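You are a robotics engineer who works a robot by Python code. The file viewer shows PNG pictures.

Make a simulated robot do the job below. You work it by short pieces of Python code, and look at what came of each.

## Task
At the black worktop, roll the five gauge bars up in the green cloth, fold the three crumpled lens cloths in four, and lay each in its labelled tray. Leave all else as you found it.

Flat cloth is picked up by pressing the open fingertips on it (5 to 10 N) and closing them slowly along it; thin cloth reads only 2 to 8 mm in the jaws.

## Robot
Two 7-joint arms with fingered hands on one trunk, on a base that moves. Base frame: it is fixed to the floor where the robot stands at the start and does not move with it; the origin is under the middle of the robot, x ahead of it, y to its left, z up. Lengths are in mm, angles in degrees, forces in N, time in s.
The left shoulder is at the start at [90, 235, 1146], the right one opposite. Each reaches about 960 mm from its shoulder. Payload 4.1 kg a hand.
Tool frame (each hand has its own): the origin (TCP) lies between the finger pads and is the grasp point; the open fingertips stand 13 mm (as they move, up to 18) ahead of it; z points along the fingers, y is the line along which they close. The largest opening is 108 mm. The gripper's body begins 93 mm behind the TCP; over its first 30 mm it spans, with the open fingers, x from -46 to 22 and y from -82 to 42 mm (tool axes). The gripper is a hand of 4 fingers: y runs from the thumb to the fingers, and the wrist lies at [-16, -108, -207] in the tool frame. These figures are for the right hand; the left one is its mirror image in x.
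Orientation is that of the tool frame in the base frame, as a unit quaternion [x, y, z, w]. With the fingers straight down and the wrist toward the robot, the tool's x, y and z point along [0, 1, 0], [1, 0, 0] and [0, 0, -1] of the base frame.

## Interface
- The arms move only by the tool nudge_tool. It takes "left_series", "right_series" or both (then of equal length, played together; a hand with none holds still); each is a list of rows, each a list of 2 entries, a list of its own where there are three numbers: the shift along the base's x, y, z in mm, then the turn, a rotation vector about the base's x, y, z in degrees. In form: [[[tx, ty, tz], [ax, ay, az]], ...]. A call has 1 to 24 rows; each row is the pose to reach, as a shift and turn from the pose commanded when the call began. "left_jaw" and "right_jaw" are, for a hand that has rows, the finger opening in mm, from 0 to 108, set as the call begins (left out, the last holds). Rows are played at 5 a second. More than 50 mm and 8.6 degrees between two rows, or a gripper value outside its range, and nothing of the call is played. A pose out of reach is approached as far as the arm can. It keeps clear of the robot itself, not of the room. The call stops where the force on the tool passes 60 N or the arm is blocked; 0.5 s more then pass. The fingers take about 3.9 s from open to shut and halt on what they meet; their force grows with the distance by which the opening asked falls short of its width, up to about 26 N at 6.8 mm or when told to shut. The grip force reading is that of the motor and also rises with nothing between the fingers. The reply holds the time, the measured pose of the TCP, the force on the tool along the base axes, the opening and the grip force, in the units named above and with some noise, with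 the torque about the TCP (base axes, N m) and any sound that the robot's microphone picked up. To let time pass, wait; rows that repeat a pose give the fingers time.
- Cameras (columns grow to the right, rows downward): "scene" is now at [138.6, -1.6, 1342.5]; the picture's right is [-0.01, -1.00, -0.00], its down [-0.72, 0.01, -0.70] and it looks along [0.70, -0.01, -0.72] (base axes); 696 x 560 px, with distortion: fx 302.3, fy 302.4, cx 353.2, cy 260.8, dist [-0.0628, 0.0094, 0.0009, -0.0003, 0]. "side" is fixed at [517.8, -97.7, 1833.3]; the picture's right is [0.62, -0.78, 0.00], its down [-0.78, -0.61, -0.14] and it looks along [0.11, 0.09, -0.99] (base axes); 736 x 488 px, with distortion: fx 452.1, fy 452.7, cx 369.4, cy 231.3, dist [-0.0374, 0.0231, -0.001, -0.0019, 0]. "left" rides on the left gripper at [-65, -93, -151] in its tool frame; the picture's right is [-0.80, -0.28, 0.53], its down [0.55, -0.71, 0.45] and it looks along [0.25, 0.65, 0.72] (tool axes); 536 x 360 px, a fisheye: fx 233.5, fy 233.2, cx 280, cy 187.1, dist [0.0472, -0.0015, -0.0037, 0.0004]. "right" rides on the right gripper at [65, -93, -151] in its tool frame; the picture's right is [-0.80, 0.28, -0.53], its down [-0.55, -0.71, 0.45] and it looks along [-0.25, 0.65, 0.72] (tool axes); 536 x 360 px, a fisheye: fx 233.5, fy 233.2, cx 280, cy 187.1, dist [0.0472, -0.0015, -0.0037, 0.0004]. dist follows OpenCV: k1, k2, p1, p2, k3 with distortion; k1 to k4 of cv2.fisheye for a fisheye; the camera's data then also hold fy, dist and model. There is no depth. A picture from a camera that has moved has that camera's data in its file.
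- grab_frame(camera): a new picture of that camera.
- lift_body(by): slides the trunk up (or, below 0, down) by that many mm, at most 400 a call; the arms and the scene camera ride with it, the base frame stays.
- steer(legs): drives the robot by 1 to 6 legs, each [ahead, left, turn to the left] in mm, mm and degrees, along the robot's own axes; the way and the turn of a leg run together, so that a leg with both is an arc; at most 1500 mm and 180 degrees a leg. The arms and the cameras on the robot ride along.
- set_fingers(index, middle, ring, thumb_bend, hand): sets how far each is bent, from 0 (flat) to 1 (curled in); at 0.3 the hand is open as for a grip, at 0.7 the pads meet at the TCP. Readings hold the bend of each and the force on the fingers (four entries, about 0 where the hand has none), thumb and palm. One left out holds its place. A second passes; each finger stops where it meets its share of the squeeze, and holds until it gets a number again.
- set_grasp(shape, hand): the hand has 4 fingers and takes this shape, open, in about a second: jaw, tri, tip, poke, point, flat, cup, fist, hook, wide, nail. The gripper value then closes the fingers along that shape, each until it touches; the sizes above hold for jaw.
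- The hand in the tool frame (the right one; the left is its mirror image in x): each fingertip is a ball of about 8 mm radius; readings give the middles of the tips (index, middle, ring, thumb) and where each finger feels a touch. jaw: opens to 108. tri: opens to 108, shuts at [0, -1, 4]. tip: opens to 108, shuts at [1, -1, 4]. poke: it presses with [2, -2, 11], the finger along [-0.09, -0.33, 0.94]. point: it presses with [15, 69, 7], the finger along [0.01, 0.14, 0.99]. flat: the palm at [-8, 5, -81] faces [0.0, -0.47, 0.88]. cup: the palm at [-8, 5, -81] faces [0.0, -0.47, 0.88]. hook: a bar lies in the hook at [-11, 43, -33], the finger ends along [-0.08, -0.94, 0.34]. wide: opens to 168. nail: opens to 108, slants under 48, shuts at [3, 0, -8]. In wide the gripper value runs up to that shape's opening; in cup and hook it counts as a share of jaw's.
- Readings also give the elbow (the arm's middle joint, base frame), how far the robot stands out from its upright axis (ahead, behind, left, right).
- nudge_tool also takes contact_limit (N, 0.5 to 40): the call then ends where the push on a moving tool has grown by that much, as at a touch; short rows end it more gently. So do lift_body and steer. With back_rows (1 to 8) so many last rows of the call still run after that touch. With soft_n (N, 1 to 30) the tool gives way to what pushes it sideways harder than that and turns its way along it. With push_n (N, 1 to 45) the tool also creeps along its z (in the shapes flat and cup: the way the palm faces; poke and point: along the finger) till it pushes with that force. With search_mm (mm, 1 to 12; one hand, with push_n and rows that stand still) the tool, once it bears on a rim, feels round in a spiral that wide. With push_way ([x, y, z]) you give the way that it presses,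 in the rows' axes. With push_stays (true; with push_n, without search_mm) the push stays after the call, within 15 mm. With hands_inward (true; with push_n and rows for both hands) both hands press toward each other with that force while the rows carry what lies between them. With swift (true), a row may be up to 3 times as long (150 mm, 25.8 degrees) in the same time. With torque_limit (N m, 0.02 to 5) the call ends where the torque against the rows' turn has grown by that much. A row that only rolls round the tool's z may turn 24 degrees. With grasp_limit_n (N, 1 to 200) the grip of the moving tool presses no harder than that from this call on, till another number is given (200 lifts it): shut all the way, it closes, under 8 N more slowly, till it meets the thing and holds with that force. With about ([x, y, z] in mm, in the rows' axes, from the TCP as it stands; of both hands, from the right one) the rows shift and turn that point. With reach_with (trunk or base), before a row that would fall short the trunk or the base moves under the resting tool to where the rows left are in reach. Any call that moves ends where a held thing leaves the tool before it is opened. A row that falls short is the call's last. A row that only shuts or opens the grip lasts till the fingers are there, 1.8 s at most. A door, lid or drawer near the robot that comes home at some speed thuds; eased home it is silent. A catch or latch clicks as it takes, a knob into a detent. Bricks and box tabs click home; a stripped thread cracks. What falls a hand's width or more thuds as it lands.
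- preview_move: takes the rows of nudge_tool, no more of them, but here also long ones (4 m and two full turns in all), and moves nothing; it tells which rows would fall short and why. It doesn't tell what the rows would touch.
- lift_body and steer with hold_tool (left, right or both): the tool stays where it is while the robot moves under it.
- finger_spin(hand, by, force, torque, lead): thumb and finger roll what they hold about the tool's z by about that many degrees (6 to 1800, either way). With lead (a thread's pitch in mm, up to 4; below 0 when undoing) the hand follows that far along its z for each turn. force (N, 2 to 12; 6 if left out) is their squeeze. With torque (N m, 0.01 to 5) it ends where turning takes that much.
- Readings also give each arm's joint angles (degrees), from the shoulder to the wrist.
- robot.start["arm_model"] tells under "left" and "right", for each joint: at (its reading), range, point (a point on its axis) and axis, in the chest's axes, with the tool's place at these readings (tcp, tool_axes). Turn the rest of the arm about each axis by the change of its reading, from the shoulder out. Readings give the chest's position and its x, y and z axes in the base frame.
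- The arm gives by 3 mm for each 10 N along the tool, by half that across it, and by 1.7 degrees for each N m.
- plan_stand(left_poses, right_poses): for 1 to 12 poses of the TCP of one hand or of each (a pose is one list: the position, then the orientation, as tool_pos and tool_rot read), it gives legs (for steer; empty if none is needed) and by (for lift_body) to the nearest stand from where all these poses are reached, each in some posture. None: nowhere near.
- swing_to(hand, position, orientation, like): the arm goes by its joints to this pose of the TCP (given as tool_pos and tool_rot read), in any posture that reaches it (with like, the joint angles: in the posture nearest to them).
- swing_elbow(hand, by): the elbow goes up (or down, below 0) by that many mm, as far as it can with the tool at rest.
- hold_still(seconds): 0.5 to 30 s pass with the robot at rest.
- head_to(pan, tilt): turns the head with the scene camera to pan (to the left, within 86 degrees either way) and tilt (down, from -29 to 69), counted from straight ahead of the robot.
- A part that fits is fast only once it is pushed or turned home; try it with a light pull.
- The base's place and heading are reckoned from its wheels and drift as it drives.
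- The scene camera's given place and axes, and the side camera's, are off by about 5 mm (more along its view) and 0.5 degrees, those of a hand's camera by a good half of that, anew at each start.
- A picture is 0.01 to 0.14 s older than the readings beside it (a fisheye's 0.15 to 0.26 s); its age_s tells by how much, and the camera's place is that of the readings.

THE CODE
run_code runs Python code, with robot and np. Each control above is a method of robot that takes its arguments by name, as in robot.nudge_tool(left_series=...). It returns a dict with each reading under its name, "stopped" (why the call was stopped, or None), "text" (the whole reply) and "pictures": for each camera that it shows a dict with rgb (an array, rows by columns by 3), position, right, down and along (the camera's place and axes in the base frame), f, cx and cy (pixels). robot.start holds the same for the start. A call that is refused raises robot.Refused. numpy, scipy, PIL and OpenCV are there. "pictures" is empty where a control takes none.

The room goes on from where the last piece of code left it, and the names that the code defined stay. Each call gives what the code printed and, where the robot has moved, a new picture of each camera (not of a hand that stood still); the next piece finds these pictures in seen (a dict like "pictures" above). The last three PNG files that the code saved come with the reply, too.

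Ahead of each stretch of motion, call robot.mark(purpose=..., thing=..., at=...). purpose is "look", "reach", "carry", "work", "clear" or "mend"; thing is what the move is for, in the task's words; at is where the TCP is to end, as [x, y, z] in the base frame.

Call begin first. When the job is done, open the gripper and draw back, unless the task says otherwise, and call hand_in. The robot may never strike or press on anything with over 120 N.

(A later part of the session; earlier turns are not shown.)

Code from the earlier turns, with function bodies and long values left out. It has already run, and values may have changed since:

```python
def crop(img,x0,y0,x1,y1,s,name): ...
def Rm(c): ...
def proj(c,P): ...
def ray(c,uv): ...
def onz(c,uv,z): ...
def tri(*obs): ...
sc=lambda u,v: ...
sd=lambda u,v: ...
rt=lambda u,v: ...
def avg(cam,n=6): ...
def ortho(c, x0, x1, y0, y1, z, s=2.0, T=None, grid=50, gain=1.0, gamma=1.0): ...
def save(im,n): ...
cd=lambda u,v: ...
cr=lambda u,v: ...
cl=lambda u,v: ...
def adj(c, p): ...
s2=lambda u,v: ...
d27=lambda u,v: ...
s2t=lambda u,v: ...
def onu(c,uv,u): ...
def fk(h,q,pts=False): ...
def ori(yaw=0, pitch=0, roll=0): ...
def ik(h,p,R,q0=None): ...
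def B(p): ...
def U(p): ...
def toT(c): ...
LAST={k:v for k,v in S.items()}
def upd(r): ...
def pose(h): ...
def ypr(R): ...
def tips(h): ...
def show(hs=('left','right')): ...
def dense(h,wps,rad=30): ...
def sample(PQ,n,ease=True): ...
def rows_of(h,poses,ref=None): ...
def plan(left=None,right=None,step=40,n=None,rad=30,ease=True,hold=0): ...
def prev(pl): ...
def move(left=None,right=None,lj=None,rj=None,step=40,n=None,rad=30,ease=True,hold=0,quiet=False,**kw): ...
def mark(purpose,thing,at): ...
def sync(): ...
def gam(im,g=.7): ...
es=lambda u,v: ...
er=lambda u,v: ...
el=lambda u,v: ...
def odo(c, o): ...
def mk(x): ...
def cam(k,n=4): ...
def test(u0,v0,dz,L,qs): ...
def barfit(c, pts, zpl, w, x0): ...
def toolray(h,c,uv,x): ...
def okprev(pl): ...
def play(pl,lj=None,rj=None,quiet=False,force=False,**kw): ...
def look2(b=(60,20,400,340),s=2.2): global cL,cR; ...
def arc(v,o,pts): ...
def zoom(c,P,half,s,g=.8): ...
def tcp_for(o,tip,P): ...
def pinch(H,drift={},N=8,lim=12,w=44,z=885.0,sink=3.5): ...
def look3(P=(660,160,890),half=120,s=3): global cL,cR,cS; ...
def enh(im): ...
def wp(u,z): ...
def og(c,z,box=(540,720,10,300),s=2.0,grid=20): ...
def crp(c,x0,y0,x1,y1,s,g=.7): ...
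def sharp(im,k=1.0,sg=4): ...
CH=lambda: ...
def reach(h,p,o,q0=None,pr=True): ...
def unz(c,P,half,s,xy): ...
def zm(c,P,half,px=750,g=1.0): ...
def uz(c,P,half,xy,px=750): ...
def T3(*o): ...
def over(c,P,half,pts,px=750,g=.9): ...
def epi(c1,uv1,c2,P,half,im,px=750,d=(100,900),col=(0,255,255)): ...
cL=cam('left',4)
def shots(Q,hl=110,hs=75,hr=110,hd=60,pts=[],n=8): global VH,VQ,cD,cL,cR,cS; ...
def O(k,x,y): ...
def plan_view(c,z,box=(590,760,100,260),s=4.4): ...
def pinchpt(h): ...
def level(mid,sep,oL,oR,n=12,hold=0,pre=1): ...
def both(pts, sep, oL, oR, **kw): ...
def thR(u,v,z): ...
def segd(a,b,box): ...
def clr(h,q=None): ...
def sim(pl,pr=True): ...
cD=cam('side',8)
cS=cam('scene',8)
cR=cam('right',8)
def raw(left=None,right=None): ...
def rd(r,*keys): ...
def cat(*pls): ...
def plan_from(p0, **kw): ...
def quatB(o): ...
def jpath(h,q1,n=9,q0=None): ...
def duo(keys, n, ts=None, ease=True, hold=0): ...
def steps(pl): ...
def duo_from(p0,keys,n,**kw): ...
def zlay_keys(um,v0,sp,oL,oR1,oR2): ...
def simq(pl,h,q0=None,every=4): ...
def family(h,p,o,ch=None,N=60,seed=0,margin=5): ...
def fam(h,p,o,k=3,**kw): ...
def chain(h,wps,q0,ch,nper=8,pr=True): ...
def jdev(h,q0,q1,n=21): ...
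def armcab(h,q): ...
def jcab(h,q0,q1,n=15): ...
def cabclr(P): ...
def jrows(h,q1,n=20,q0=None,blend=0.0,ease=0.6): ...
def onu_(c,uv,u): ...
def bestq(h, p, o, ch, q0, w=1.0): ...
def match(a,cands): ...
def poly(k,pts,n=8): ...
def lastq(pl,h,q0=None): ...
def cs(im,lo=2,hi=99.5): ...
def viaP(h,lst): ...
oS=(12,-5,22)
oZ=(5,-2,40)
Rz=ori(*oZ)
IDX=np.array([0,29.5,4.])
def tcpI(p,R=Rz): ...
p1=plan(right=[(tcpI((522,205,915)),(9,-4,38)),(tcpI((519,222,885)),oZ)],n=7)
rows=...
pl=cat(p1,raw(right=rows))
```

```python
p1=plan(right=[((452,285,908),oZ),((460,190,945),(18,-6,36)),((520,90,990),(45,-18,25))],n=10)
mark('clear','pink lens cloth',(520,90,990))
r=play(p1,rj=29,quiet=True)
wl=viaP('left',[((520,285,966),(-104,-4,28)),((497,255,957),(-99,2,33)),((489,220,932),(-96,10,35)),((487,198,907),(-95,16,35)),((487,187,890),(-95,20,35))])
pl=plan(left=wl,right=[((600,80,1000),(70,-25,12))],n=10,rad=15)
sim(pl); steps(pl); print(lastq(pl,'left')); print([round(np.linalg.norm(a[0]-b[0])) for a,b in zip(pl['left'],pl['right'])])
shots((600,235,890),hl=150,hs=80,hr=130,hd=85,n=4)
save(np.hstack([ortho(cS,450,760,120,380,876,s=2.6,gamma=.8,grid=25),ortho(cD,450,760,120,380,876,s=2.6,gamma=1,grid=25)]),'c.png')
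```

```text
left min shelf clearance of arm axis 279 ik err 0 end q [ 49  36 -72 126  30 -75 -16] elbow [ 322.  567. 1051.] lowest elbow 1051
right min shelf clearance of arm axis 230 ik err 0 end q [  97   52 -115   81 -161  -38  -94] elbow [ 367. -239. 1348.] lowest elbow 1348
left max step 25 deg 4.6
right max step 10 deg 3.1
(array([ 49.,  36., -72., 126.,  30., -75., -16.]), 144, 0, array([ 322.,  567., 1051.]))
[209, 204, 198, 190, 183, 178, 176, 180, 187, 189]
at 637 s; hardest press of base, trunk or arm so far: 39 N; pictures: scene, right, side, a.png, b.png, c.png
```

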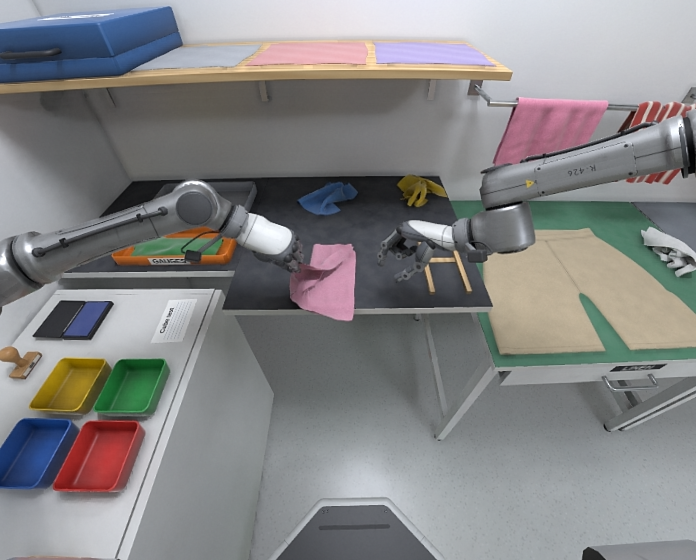

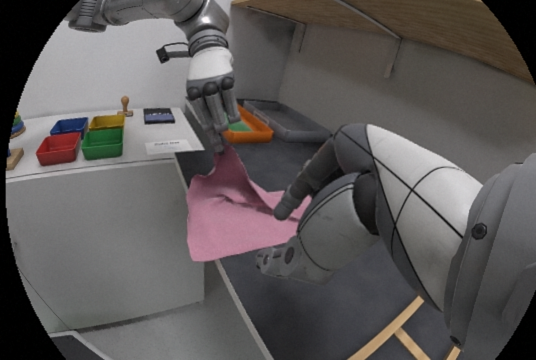

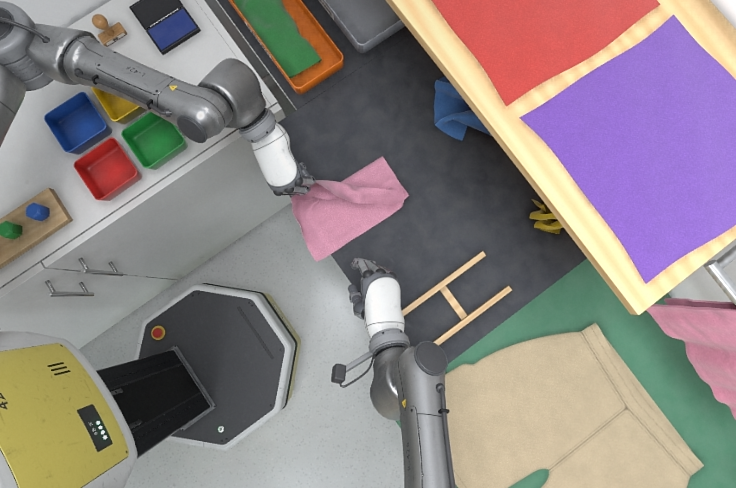

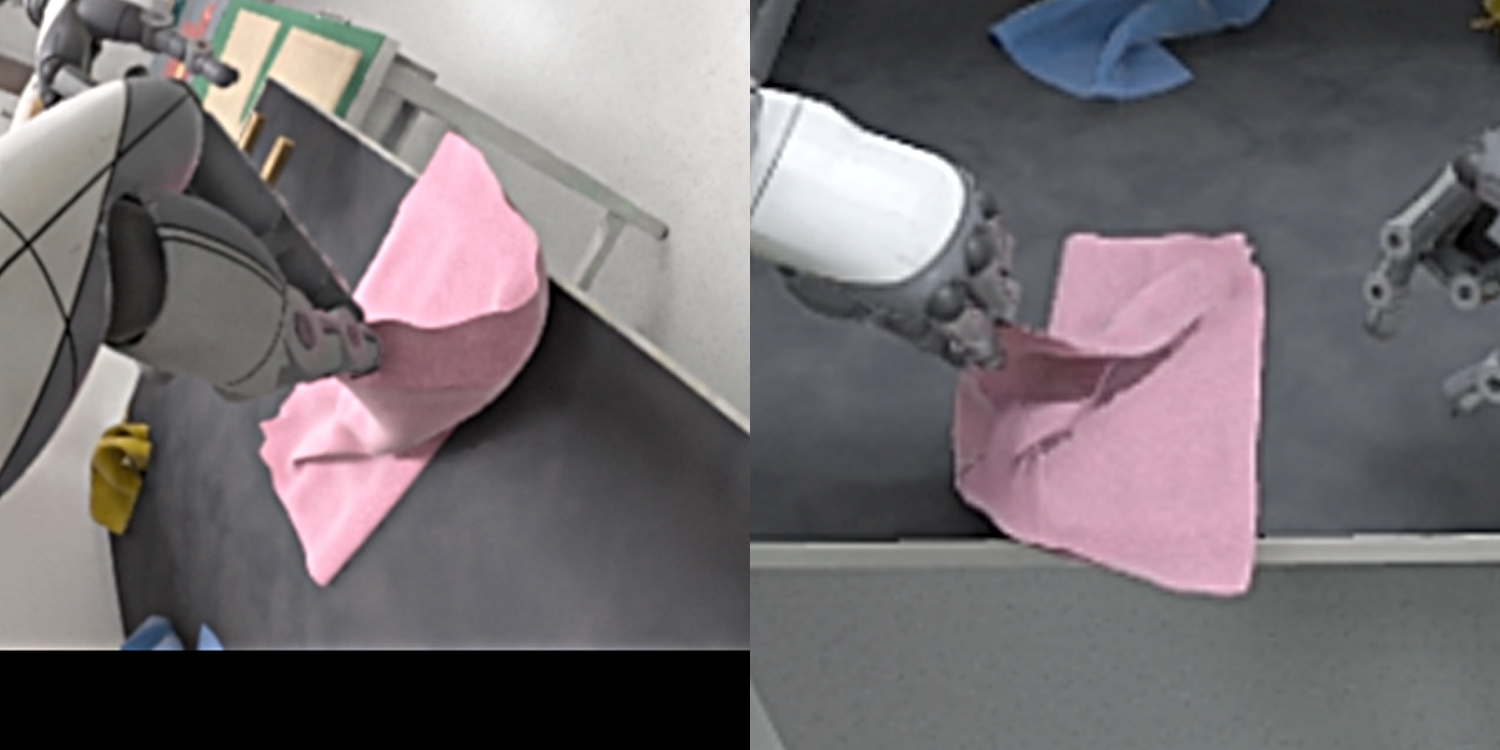

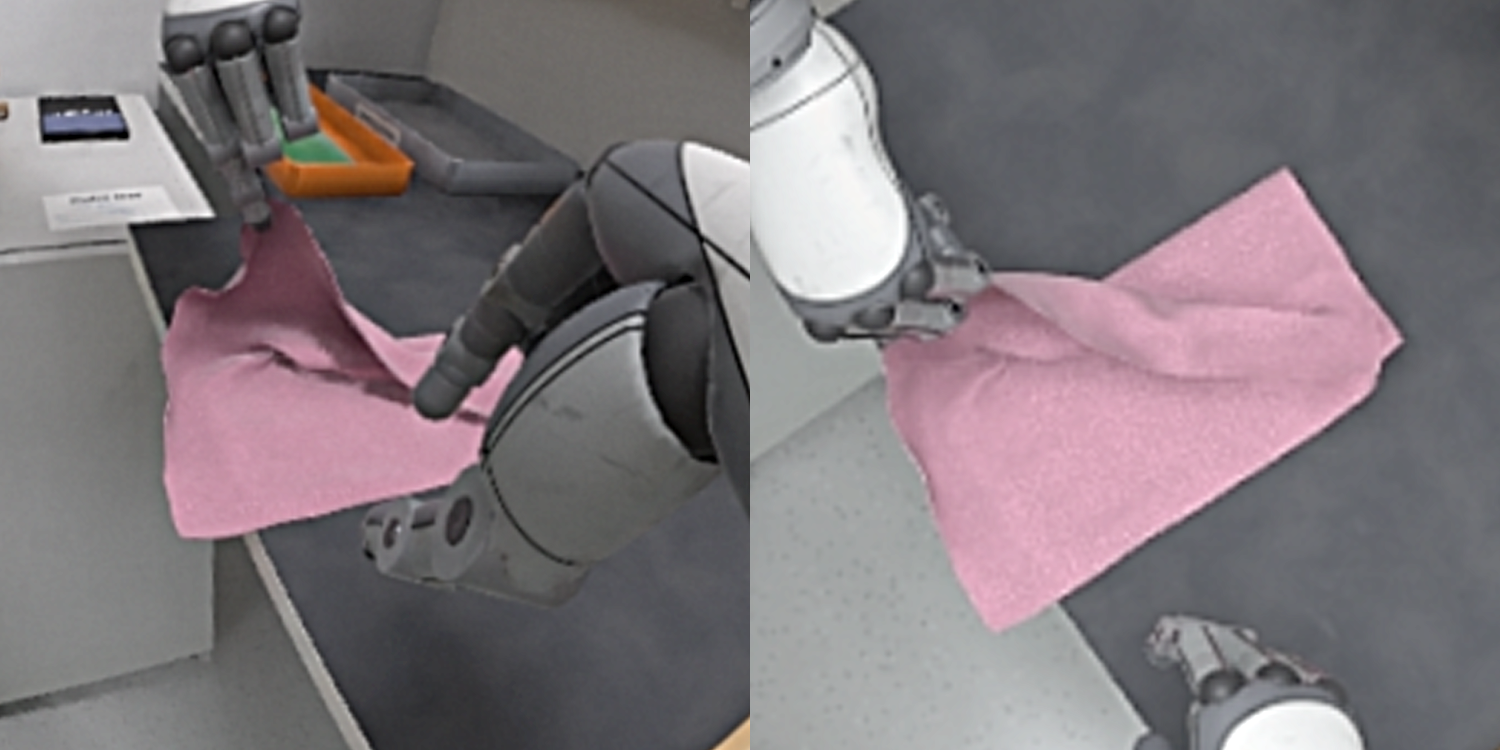

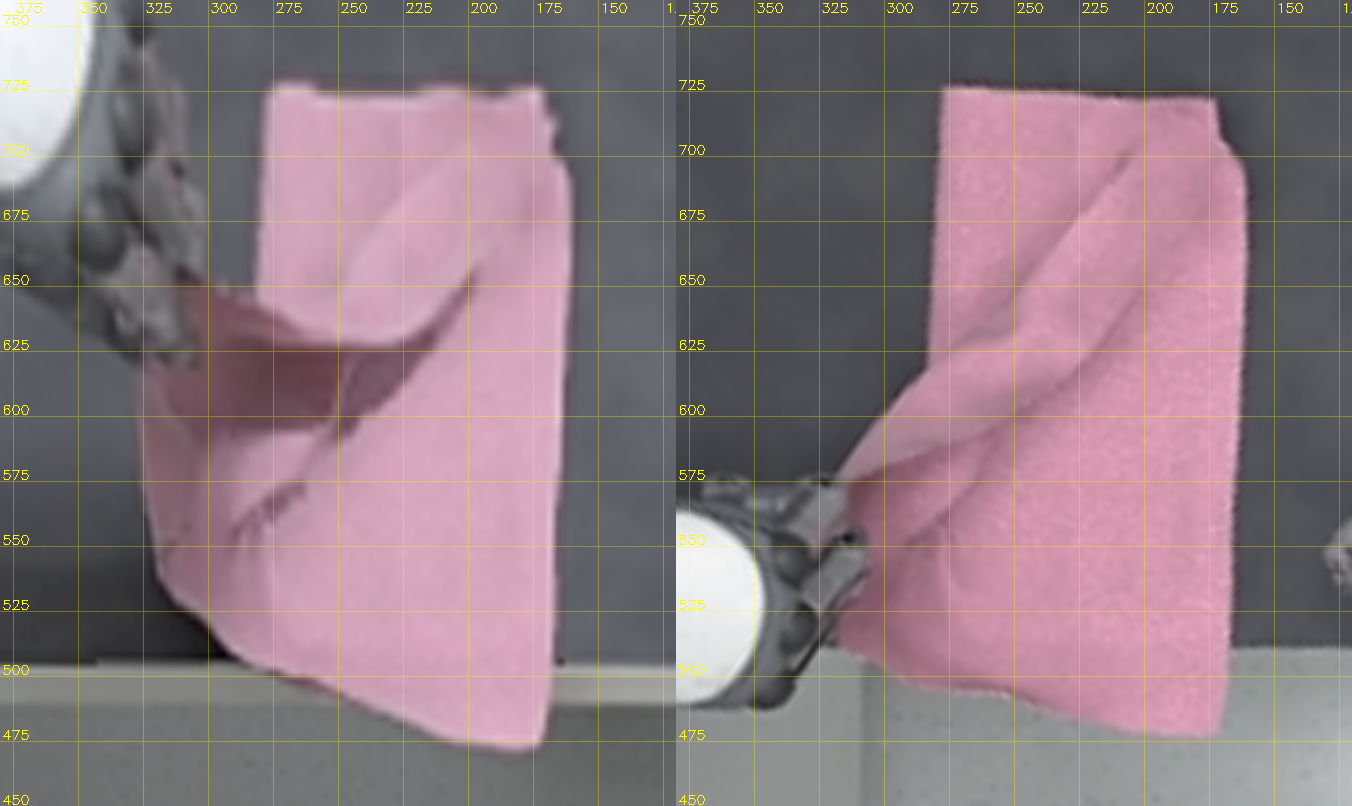

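```python
wl=viaP('left',[((530,270,962),(-106,-3,26)),((510,238,945),(-101,4,30)),((497,210,918),(-97,12,34)),((491,195,900),(-95,17,35)),((489,186,889),(-95,20,35))])
pl=plan(left=wl,right=[((600,80,1000),(70,-25,12))],n=9,rad=15)
mark('work','pink lens cloth',wl[-1][0])
r=play(pl)
shots((560,225,885),hl=150,hs=80,hr=130,hd=85,n=4)
save(np.hstack([ortho(cR,450,760,120,380,876,s=2.6,gamma=.8,grid=25),ortho(cD,450,760,120,380,876,s=2.6,gamma=1,grid=25)]),'c.png')
```

```text
left joints allow a turn about the tool's z of: [230.0, -140.0]|right joints allow a turn about the tool's z of: [360.0, -100.0]|hardest press of base, trunk or arm so far: 39 N
left p [486.7 184.4 892.7] ypr [-95.   20.   34.9] F [-0.   1.6  1.4] w 0.0 g 12.2 ff [0.0, 0.0, 0.0, 0.0, 0.1, 0.0] q [ 54  38 -76 126  30 -72 -12] elb [ 332.  571. 1074.]
right p [600.9  80.  998.5] ypr [ 69.8 -24.9  12.1] F [-1.4  1.8 -0.6] w 26.6 g 0.1 ff [0.0, 0.0, 0.1, 0.1, 0.0, 0.1] q [ 101   51 -122   81 -153  -40 -100] elb [ 370. -226. 1363.]
at 640 s; hardest press of base, trunk or arm so far: 39 N; pictures: scene, right, left, side, a.png, b.png, c.png
```

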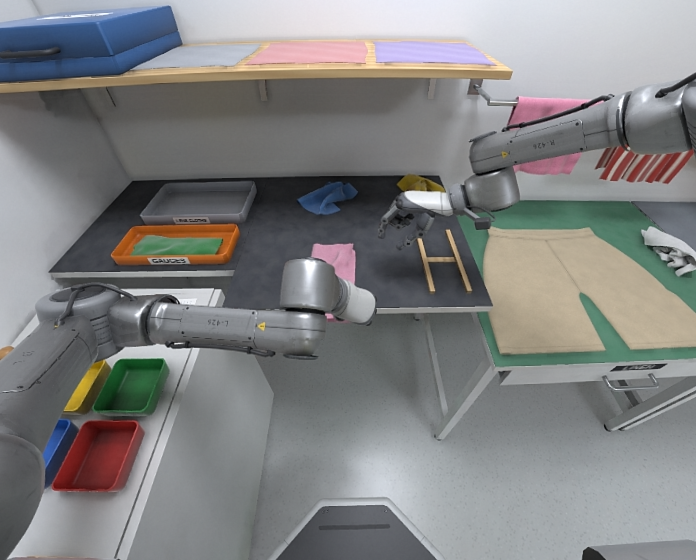

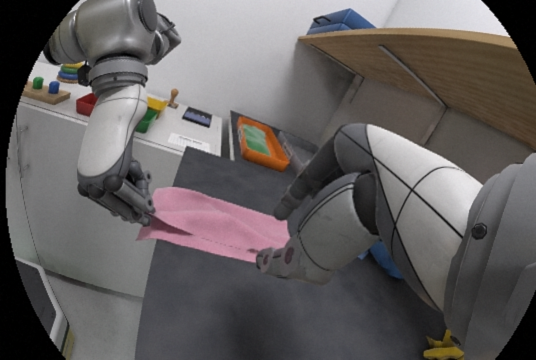

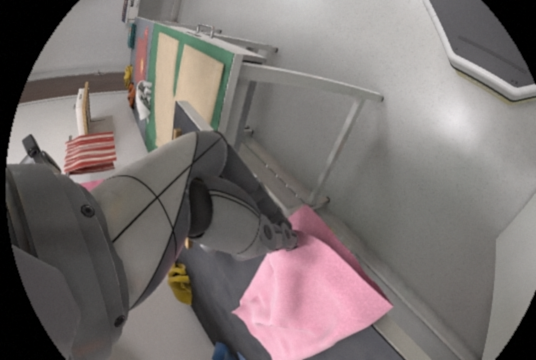

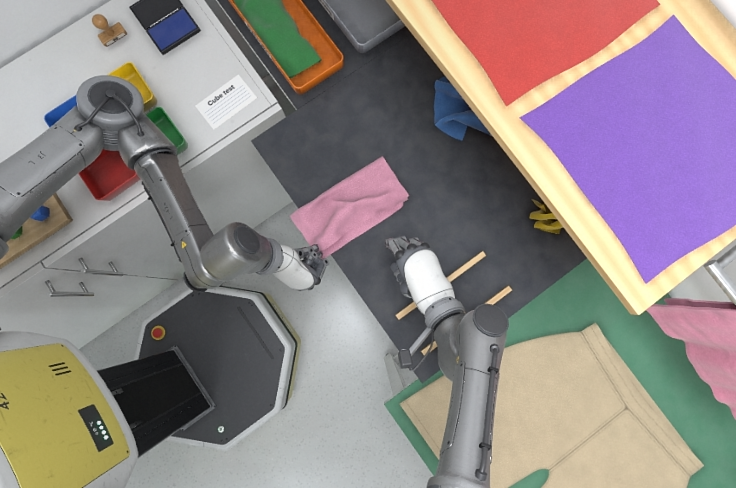

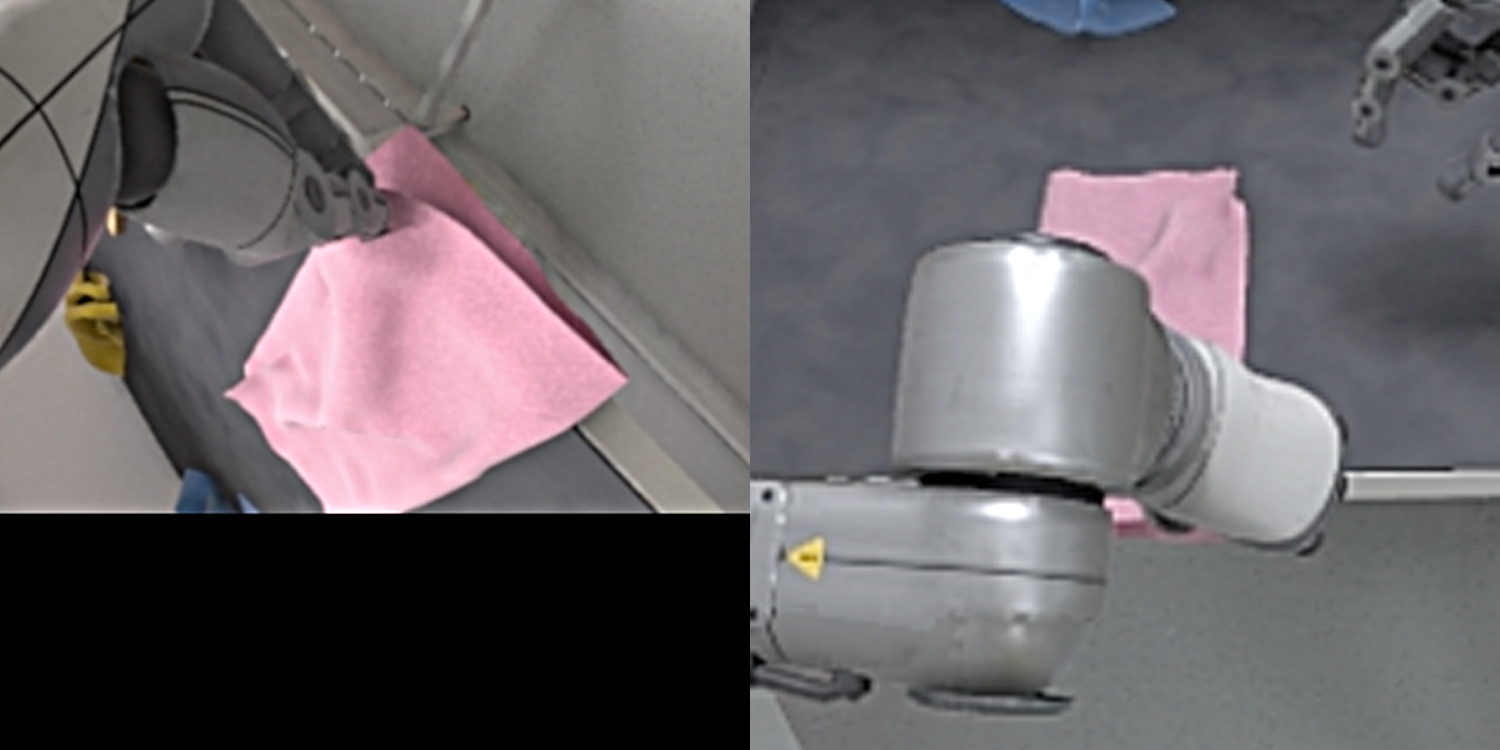

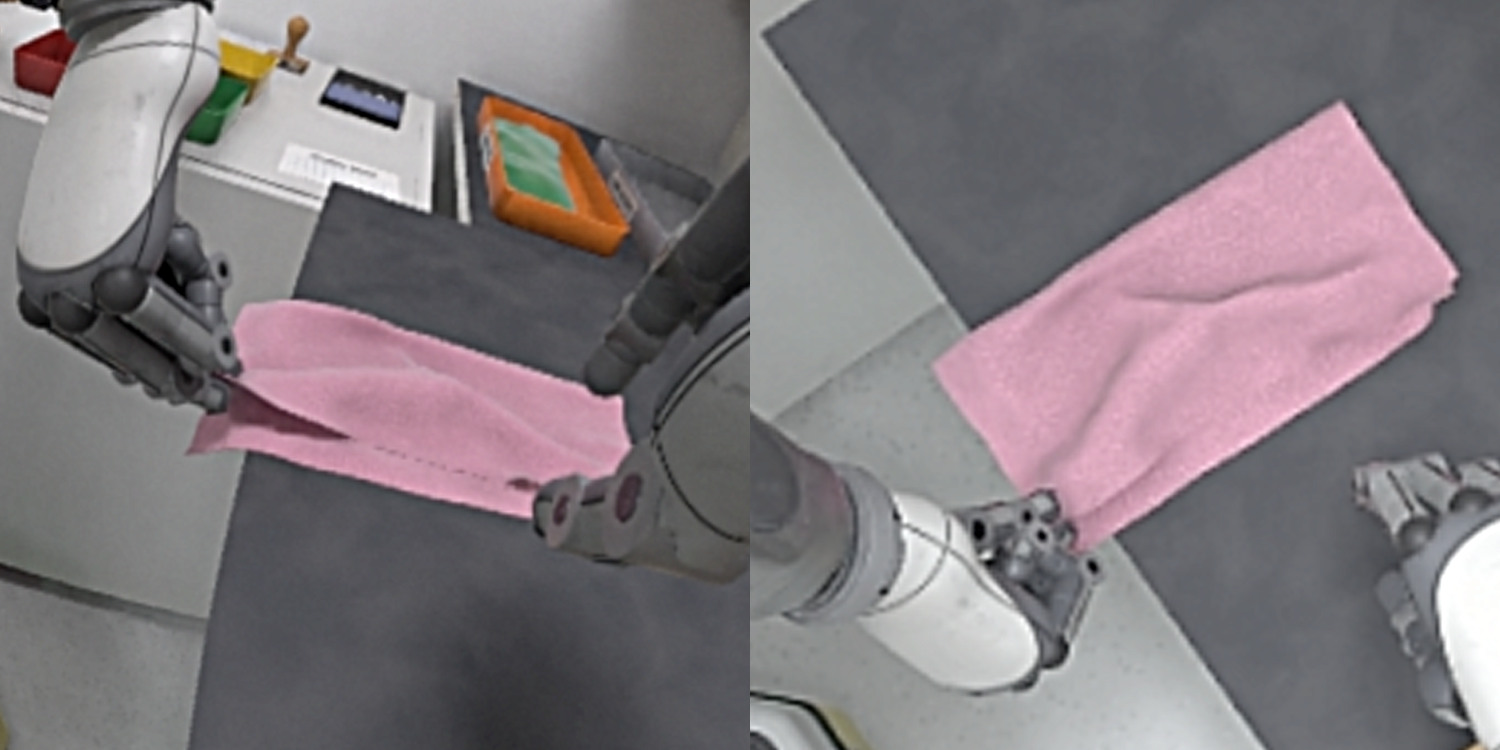

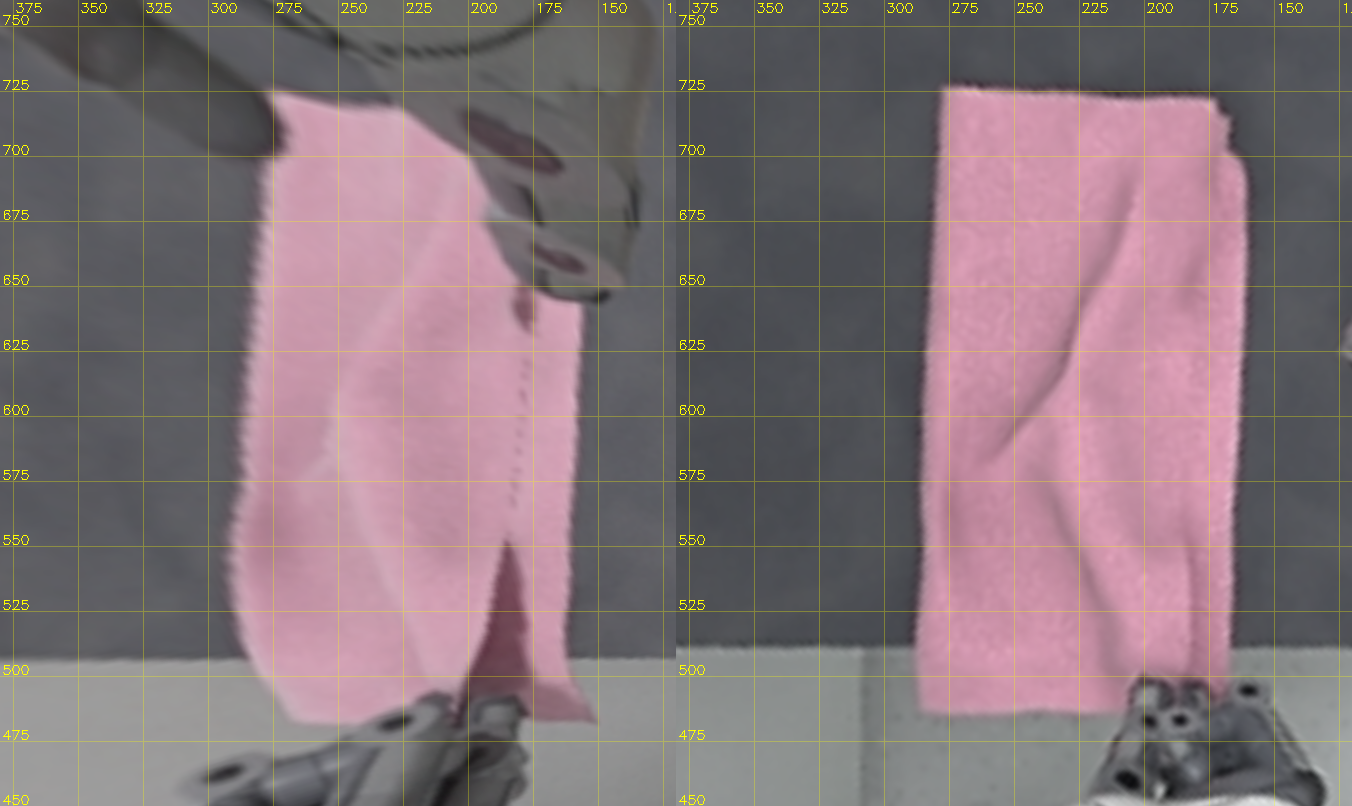

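```python
o=(-95,20,35)
p1=raw(left=[((486,180,894),o),((486,176,895),o),((486,175,895),o)])
p2=raw(left=[((486,175,896),o),((485,175,898),(-95,18,35)),((483,175,902),(-95,15,34)),((479,177,909),(-93,11,33)),((472,181,920),(-90,7,31)),((463,188,933),(-86,2,28))])
r=play(p1,quiet=True)
mark('clear','pink lens cloth',(463,188,933))
r=play(p2,lj=28)
qL=np.array(LAST['left_joint angles'])
for ch in [(-111,30,1236)]:
    print(ch)
    q=qL.copy()
    chain('left',[((402,60,933),(-86,2,28)),((410,140,925),(-45,-35,10)),((445,221,870),(0,-72,-14)),((502,221,859),(0,-72,-14)),((490,221,878),(0,-72,-14)),((505,221,915),(0,-45,-14)),((530,221,960),(0,-15,-14)),((545,221,1000),(0,-3,-14)),((431,221,1000),(0,-3,-14)),((505,221,972),(0,2,-14)),((585,221,892),(0,20,-14))],q,ch)
shots((560,225,885),hl=150,hs=80,hr=130,hd=85,n=4)
```

```text
left joints allow a turn about the tool's z of: [250.0, -120.0]|hardest press of base, trunk or arm so far: 39 N
left p [463.4 188.7 934. ] ypr [-85.8   1.8  28. ] F [-2.4  1.6  2.2] w 31.9 g 0.1 ff [0.0, 0.0, 0.0, 0.0, 0.1, 0.0] q [ 46  42 -65 134  32 -66   0] elb [ 296.  610. 1057.]
(-111, 30, 1236)
    (402, 60, 933) (-86, 2, 28) err 0 [ 46.  44. -65. 134.  33. -65.  -1.] elb [ 233.  481. 1060.] wr [ 312.  156. 1127.]
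    (410, 140, 925) (-45, -35, 10) err 0 [  5.  38. -38. 133.   5. -40.  20.] elb [ 11. 488. 925.] wr [ 249.  272. 1032.]
    (445, 221, 870) (0, -72, -14) err 0 [-14.   4. -15. 104.  -1.  20.   7.] elb [-112.  286.  858.] wr [224. 287. 828.]
    (502, 221, 859) (0, -72, -14) err 0 [ -6.   4. -13.  95.   1.  20.   6.] elb [-55. 286. 853.] wr [281. 287. 817.]
    (490, 221, 878) (0, -72, -14) err 0 [ -8.   4. -13. 100.  -0.  17.   7.] elb [-68. 286. 853.] wr [269. 287. 836.]
    (505, 221, 915) (0, -45, -14) err 0 [ -2.   6. -13. 119.  -2. -33.  17.] elb [-25. 303. 854.] wr [289. 287. 978.]
    (530, 221, 960) (0, -15, -14) err 0 [ 20.  12. -10. 120.  11. -83.  27.] elb [126. 333. 896.] wr [ 374.  287. 1122.]
    (545, 221, 1000) (0, -3, -14) err 0 [  33.   14.   -7.  115.   19. -101.   30.] elb [200. 332. 941.] wr [ 427.  287. 1191.]
    (431, 221, 1000) (0, -3, -14) err 0 [  23.   12.   -8.  136.   17. -112.   33.] elb [139. 332. 902.] wr [ 313.  287. 1191.]
    (505, 221, 972) (0, 2, -14) err 0 [  29.   13.   -7.  119.   20. -105.   31.] elb [176. 331. 924.] wr [ 404.  287. 1173.]
    (585, 221, 892) (0, 20, -14) err 0 [  40.   13.   -7.   84.   27. -100.   29.] elb [241. 319. 975.] wr [ 551.  287. 1114.]
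at 643 s; hardest press of base, trunk or arm so far: 39 N; pictures: scene, left, side, a.png, b.png
```

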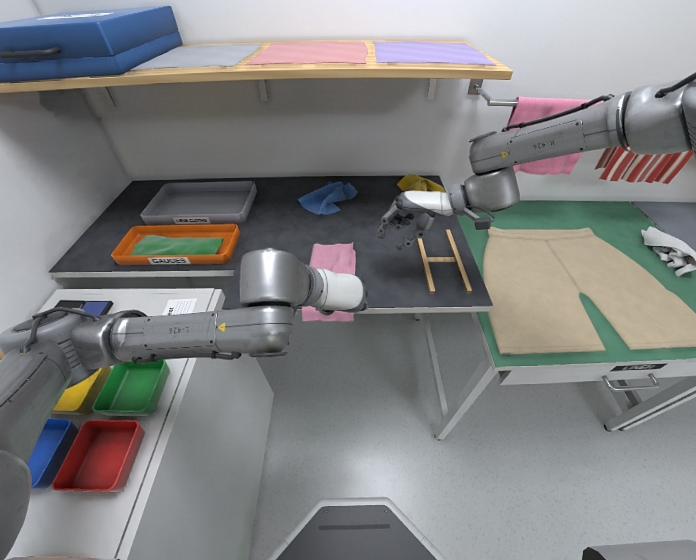

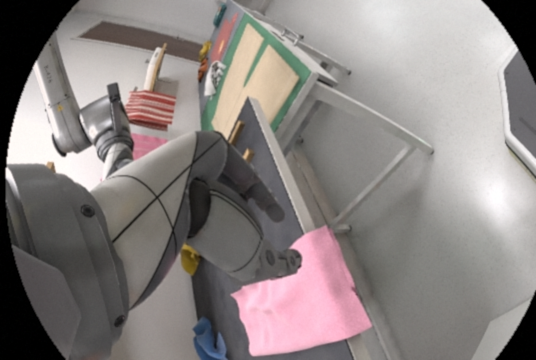

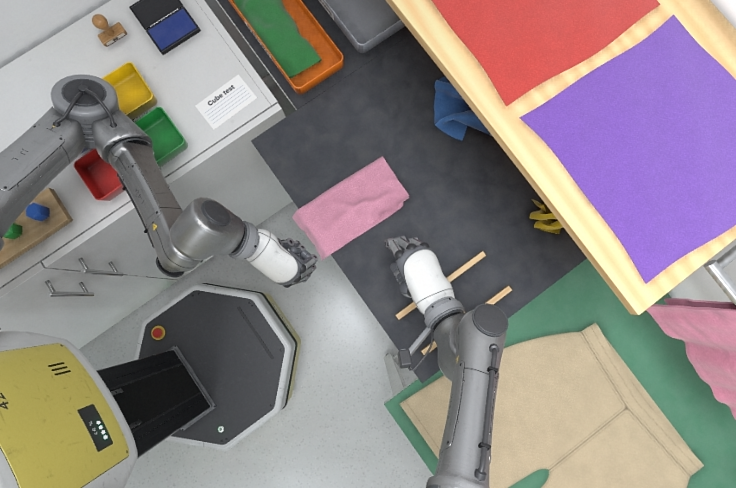

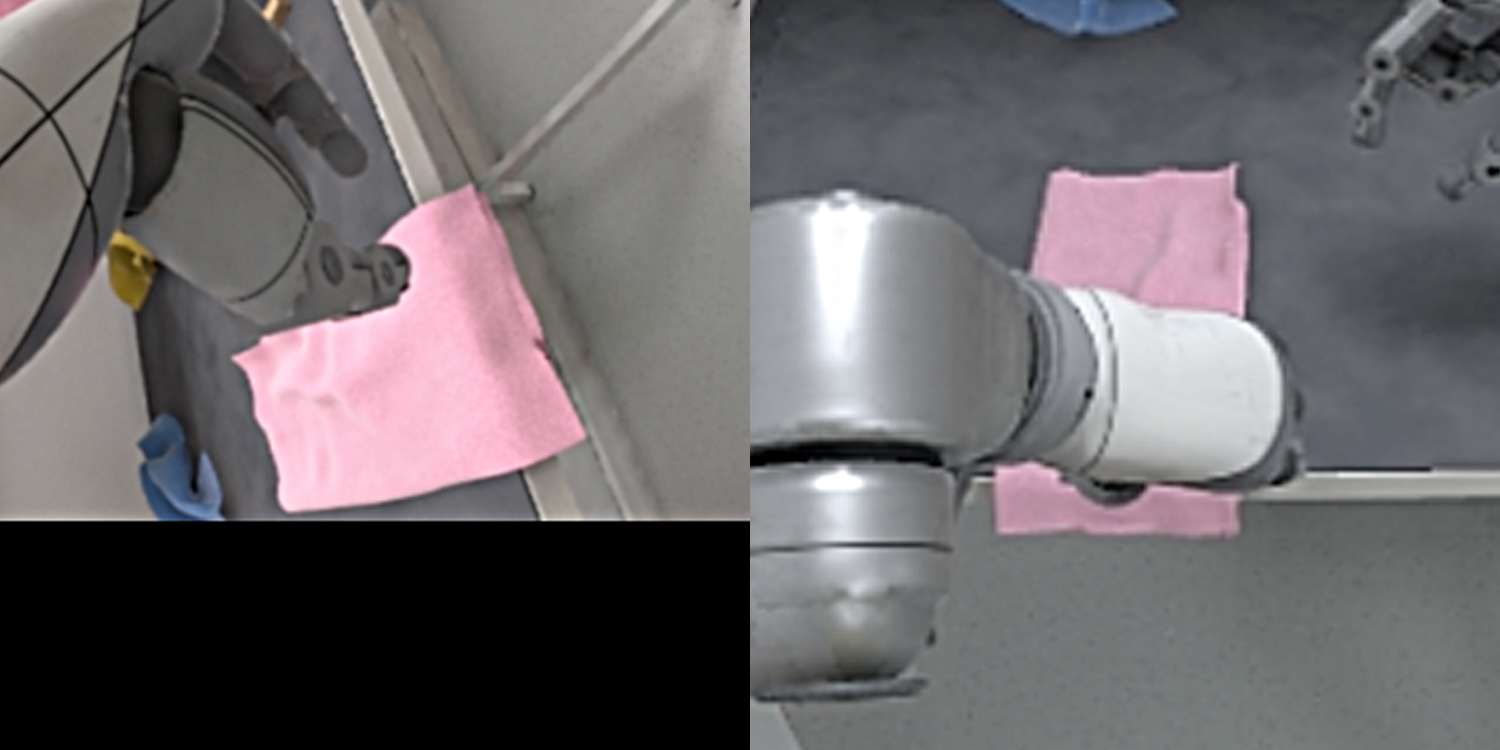

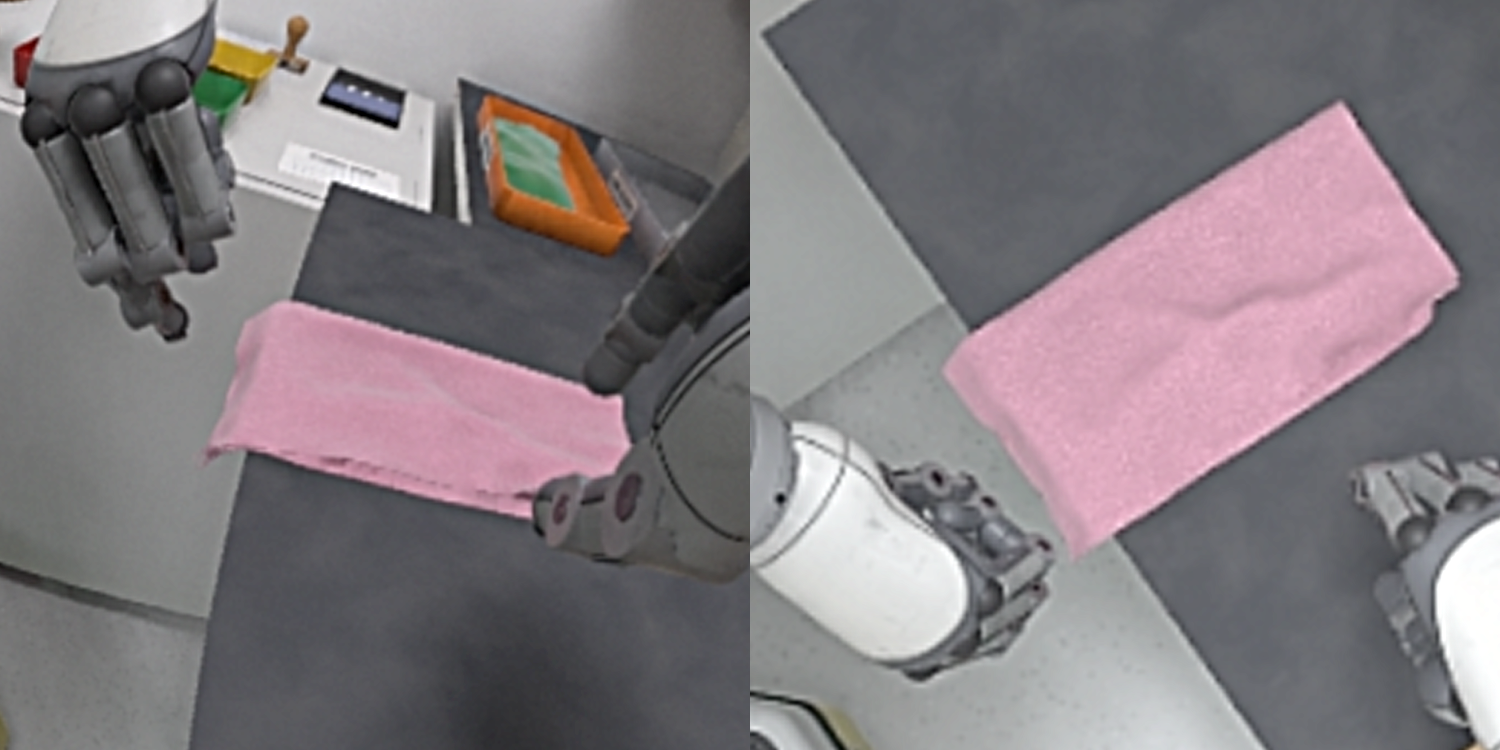

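```python
mark('reach','pink lens cloth',(402,50,934))
r=robot.steer(legs=[[-62,-138,0]]); upd(r); sync(); print(r['stopped'],CH()); show(['left','right'])
oE=(0,-72,-14)
for name,w in {'a':[((415,150,935),(-45,-35,10)),((445,221,868),oE)],
          'b':[((420,150,940),(-30,-10,-5)),((435,215,905),(-5,-40,-14)),((445,221,868),oE)],
          'c':[((420,150,940),(-50,-10,-10)),((435,215,905),(-20,-45,-20)),((445,221,868),oE)],
          'd':[((430,150,940),(-50,-5,-20)),((440,215,905),(-25,-45,-30)),((445,221,868),(-30,-68,10))],
          'e':[((430,150,940),(-50,-5,-25)),((440,215,905),(-15,-40,-35)),((445,221,868),(0,-66,-25))]}.items():
    pl=plan(left=w,n=20); print(name,lastq(pl,'left')); 
    if name in 'bc': simq(pl,'left',every=3)
```

```text
None [-112.5   28.1 1235.8]
left p [401.   48.5 934.7] ypr [-86.    2.   28.1] F [-0.2  1.1  0.6] w 31.9 g 0.0 ff [0.1, 0.0, 0.1, 0.0, 0.0, 0.1] q [ 47  43 -65 134  32 -66   0] elb [ 235.  472. 1057.]
right p [538.5 -60.2 999. ] ypr [ 69.8 -25.   12.1] F [ 0.5  1.7 -1.7] w 26.6 g 0.1 ff [0.0, 0.0, 0.0, 0.0, 0.0, 0.1] q [ 101   51 -122   81 -153  -40 -100] elb [ 308. -365. 1363.]
a (array([-14.,   4., -15., 104.,  -1.,  20.,   6.]), 83, 0, array([-112.,  287.,  858.]))
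b (array([-14.,  -1.,  -9., 100., -19.,  24.,  22.]), 85, 0, array([-109.,  255.,  857.]))
0 [402.  51. 935.] [ 46.  43. -65. 134.  32. -66.   1.] err 0 clr 478
3 [408.  84. 937.] [ 38.  45. -57. 134.  30. -67.  14.] err 0 clr 473
6 [414. 120. 938.] [ 31.  46. -48. 135.  29. -69.  29.] err 0 clr 469
9 [421. 156. 937.] [ 22.  45. -40. 135.  25. -69.  42.] err 0 clr 476
12 [430. 194. 916.] [  2.  36. -32. 131.  -1. -48.  44.] err 0 clr 499
15 [438. 217. 893.] [-12.  16. -21. 118. -20. -16.  39.] err 0 clr 511
18 [444. 221. 870.] [-14.  -0. -10. 102. -20.  20.  23.] err 0 clr 525
19 [445. 221. 868.] [-14.  -1.  -9. 100. -19.  24.  22.] err 0 clr 526
c (array([-14.,   8., -18., 107.,  14.,  18.,  -7.]), 79, 0, array([-113.,  310.,  860.]))
0 [402.  52. 935.] [ 46.  43. -65. 134.  33. -65.   1.] err 0 clr 476
3 [409.  92. 937.] [ 41.  49. -56. 133.  43. -60.   9.] err 0 clr 453
6 [417. 135. 939.] [ 35.  55. -47. 130.  55. -54.  18.] err 0 clr 435
9 [425. 172. 928.] [ 18.  55. -37. 130.  46. -40.  23.] err 0 clr 474
12 [433. 205. 911.] [ -0.  43. -26. 126.  32. -22.  19.] err 0 clr 502
15 [439. 217. 890.] [-11.  24. -20. 119.  20.  -6.   8.] err 0 clr 513
18 [445. 221. 870.] [-14.   9. -18. 108.  14.  16.  -5.] err 0 clr 525
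19 [445. 221. 868.] [-14.   8. -18. 107.  14.  18.  -7.] err 0 clr 526
d (array([-11.,  25., -24., 114.,  44.,  13., -31.]), 79, 0, array([-93., 414., 884.]))
e (array([-11.,  22., -23., 112.,  36.,  13., -10.]), 81, 0, array([-95., 399., 878.]))
at 645 s; hardest press of base, trunk or arm so far: 39 N; pictures: scene, right, left, side
```

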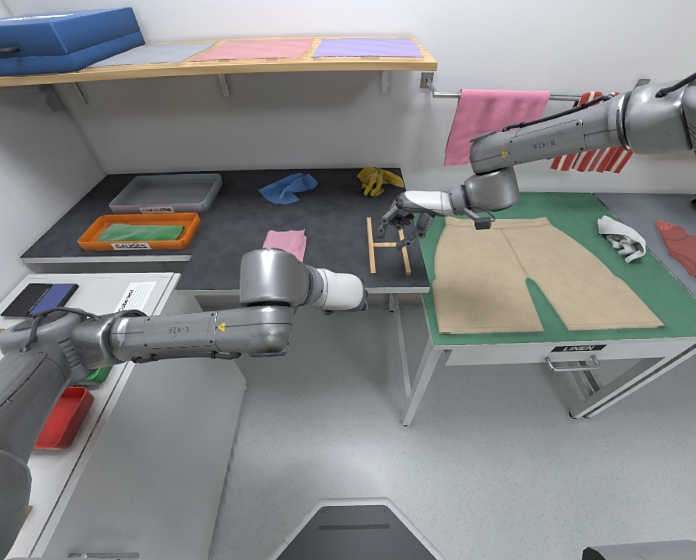

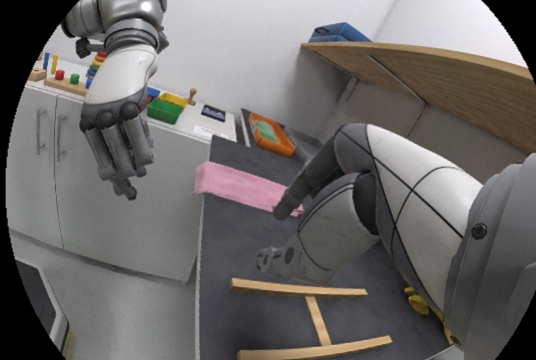

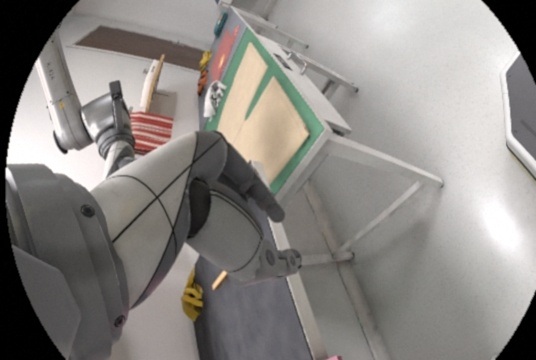

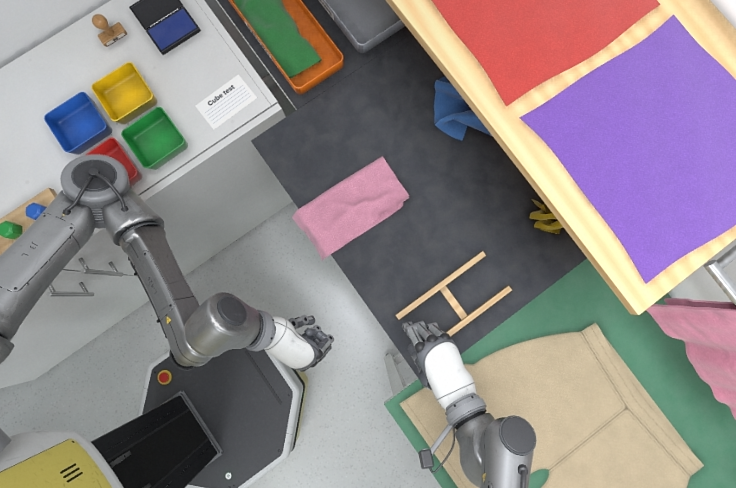

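```python
T3(O('R',205,463),O('D',1072,557),O('S',1238,535),O('L',472,186))
T3(O('D',945,372),O('S',997,530),O('L',585,436),O('R',238,350))
for name,w in {'f':[((412,65,915),(-45,-45,10)),((430,120,880),(-5,-70,-10)),((450,221,857),oE)],
          'g':[((420,55,925),(-40,-40,10)),((440,90,885),(-5,-70,-5)),((450,221,857),oE)],
          'h':[((425,90,925),(-40,-40,10)),((440,160,880),(-5,-68,-5)),((450,221,857),oE)]}.items():
    pl=plan(left=w,n=20); print(name,lastq(pl,'left')); steps(pl); print(okprev(pl))
```

```text
[486.8 168.4 853.3] [1.5 3.7 2.6 3.6]
[489.7 284.6 840.5] [ 2.8  7.3  3.9 11.5]
f (array([-13.,   3., -14., 100.,  -4.,  22.,   9.]), 90, 0, array([-106.,  281.,  857.]))
left max step 36 deg 6.3
True
g (array([-13.,  -1., -10.,  98., -17.,  25.,  20.]), 97, 0, array([-103.,  257.,  856.]))
left max step 39 deg 6.7
True
h (array([-13.,   1., -11.,  99., -12.,  24.,  16.]), 90, 0, array([-104.,  266.,  856.]))
left max step 29 deg 6.0
True
at 645 s; hardest press of base, trunk or arm so far: 39 N; pictures: scene, side
```

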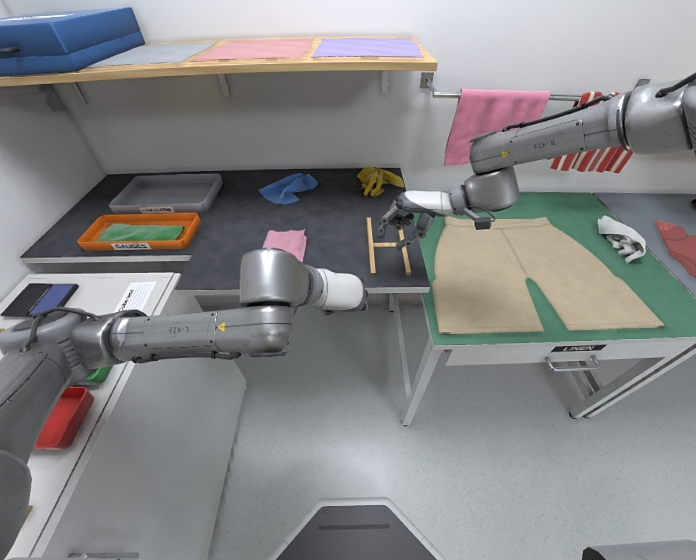

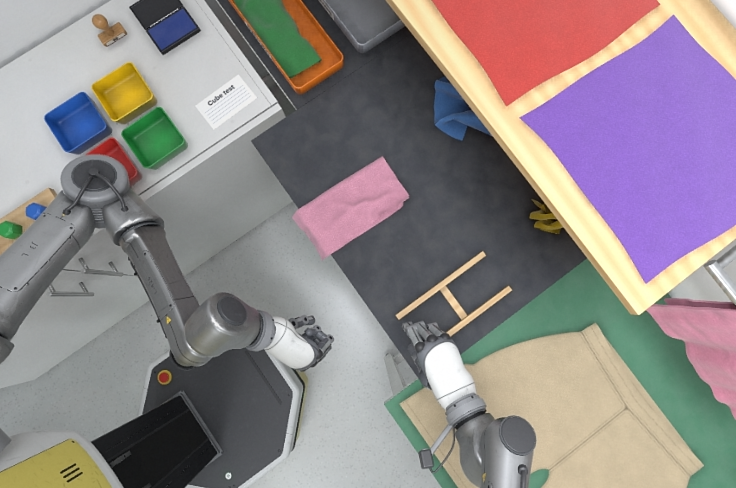

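```python
pl=plan(left=[((420,55,925),(-40,-40,10)),((440,90,885),(-5,-70,-5)),((452,200,859),oE),((462,221,857),oE)],n=19); steps(pl); print(lastq(pl,'left'))
mark('reach','pink lens cloth',(462,221,857))
r=play(pl,lj=54); print(tips('left')[[0,3]])
shots((490,222,860),hl=110,hs=45,hr=45,hd=50,n=8)
```

```text
left max step 41 deg 7.1
(array([-11.,  -1.,  -9.,  96., -16.,  24.,  19.]), 97, 0, array([-91., 258., 855.]))
left joints allow a turn about the tool's z of: [290.0, -170.0]|hardest press of base, trunk or arm so far: 39 N
left p [462.1 221.4 856.3] ypr [  0.8 -72.1 -14.9] F [0.1 2.4 1.5] w 53.3 g 0.0 ff [0.1, 0.1, 0.1, 0.0, 0.0, 0.0] q [  12   44  -55   89 -105  -56  151] elb [ 44. 517. 956.]
[[476.3 220.4 888.7]
 [455.1 223.9 822.7]]
at 651 s; hardest press of base, trunk or arm so far: 39 N; pictures: scene, left, side, a.png, b.png
```

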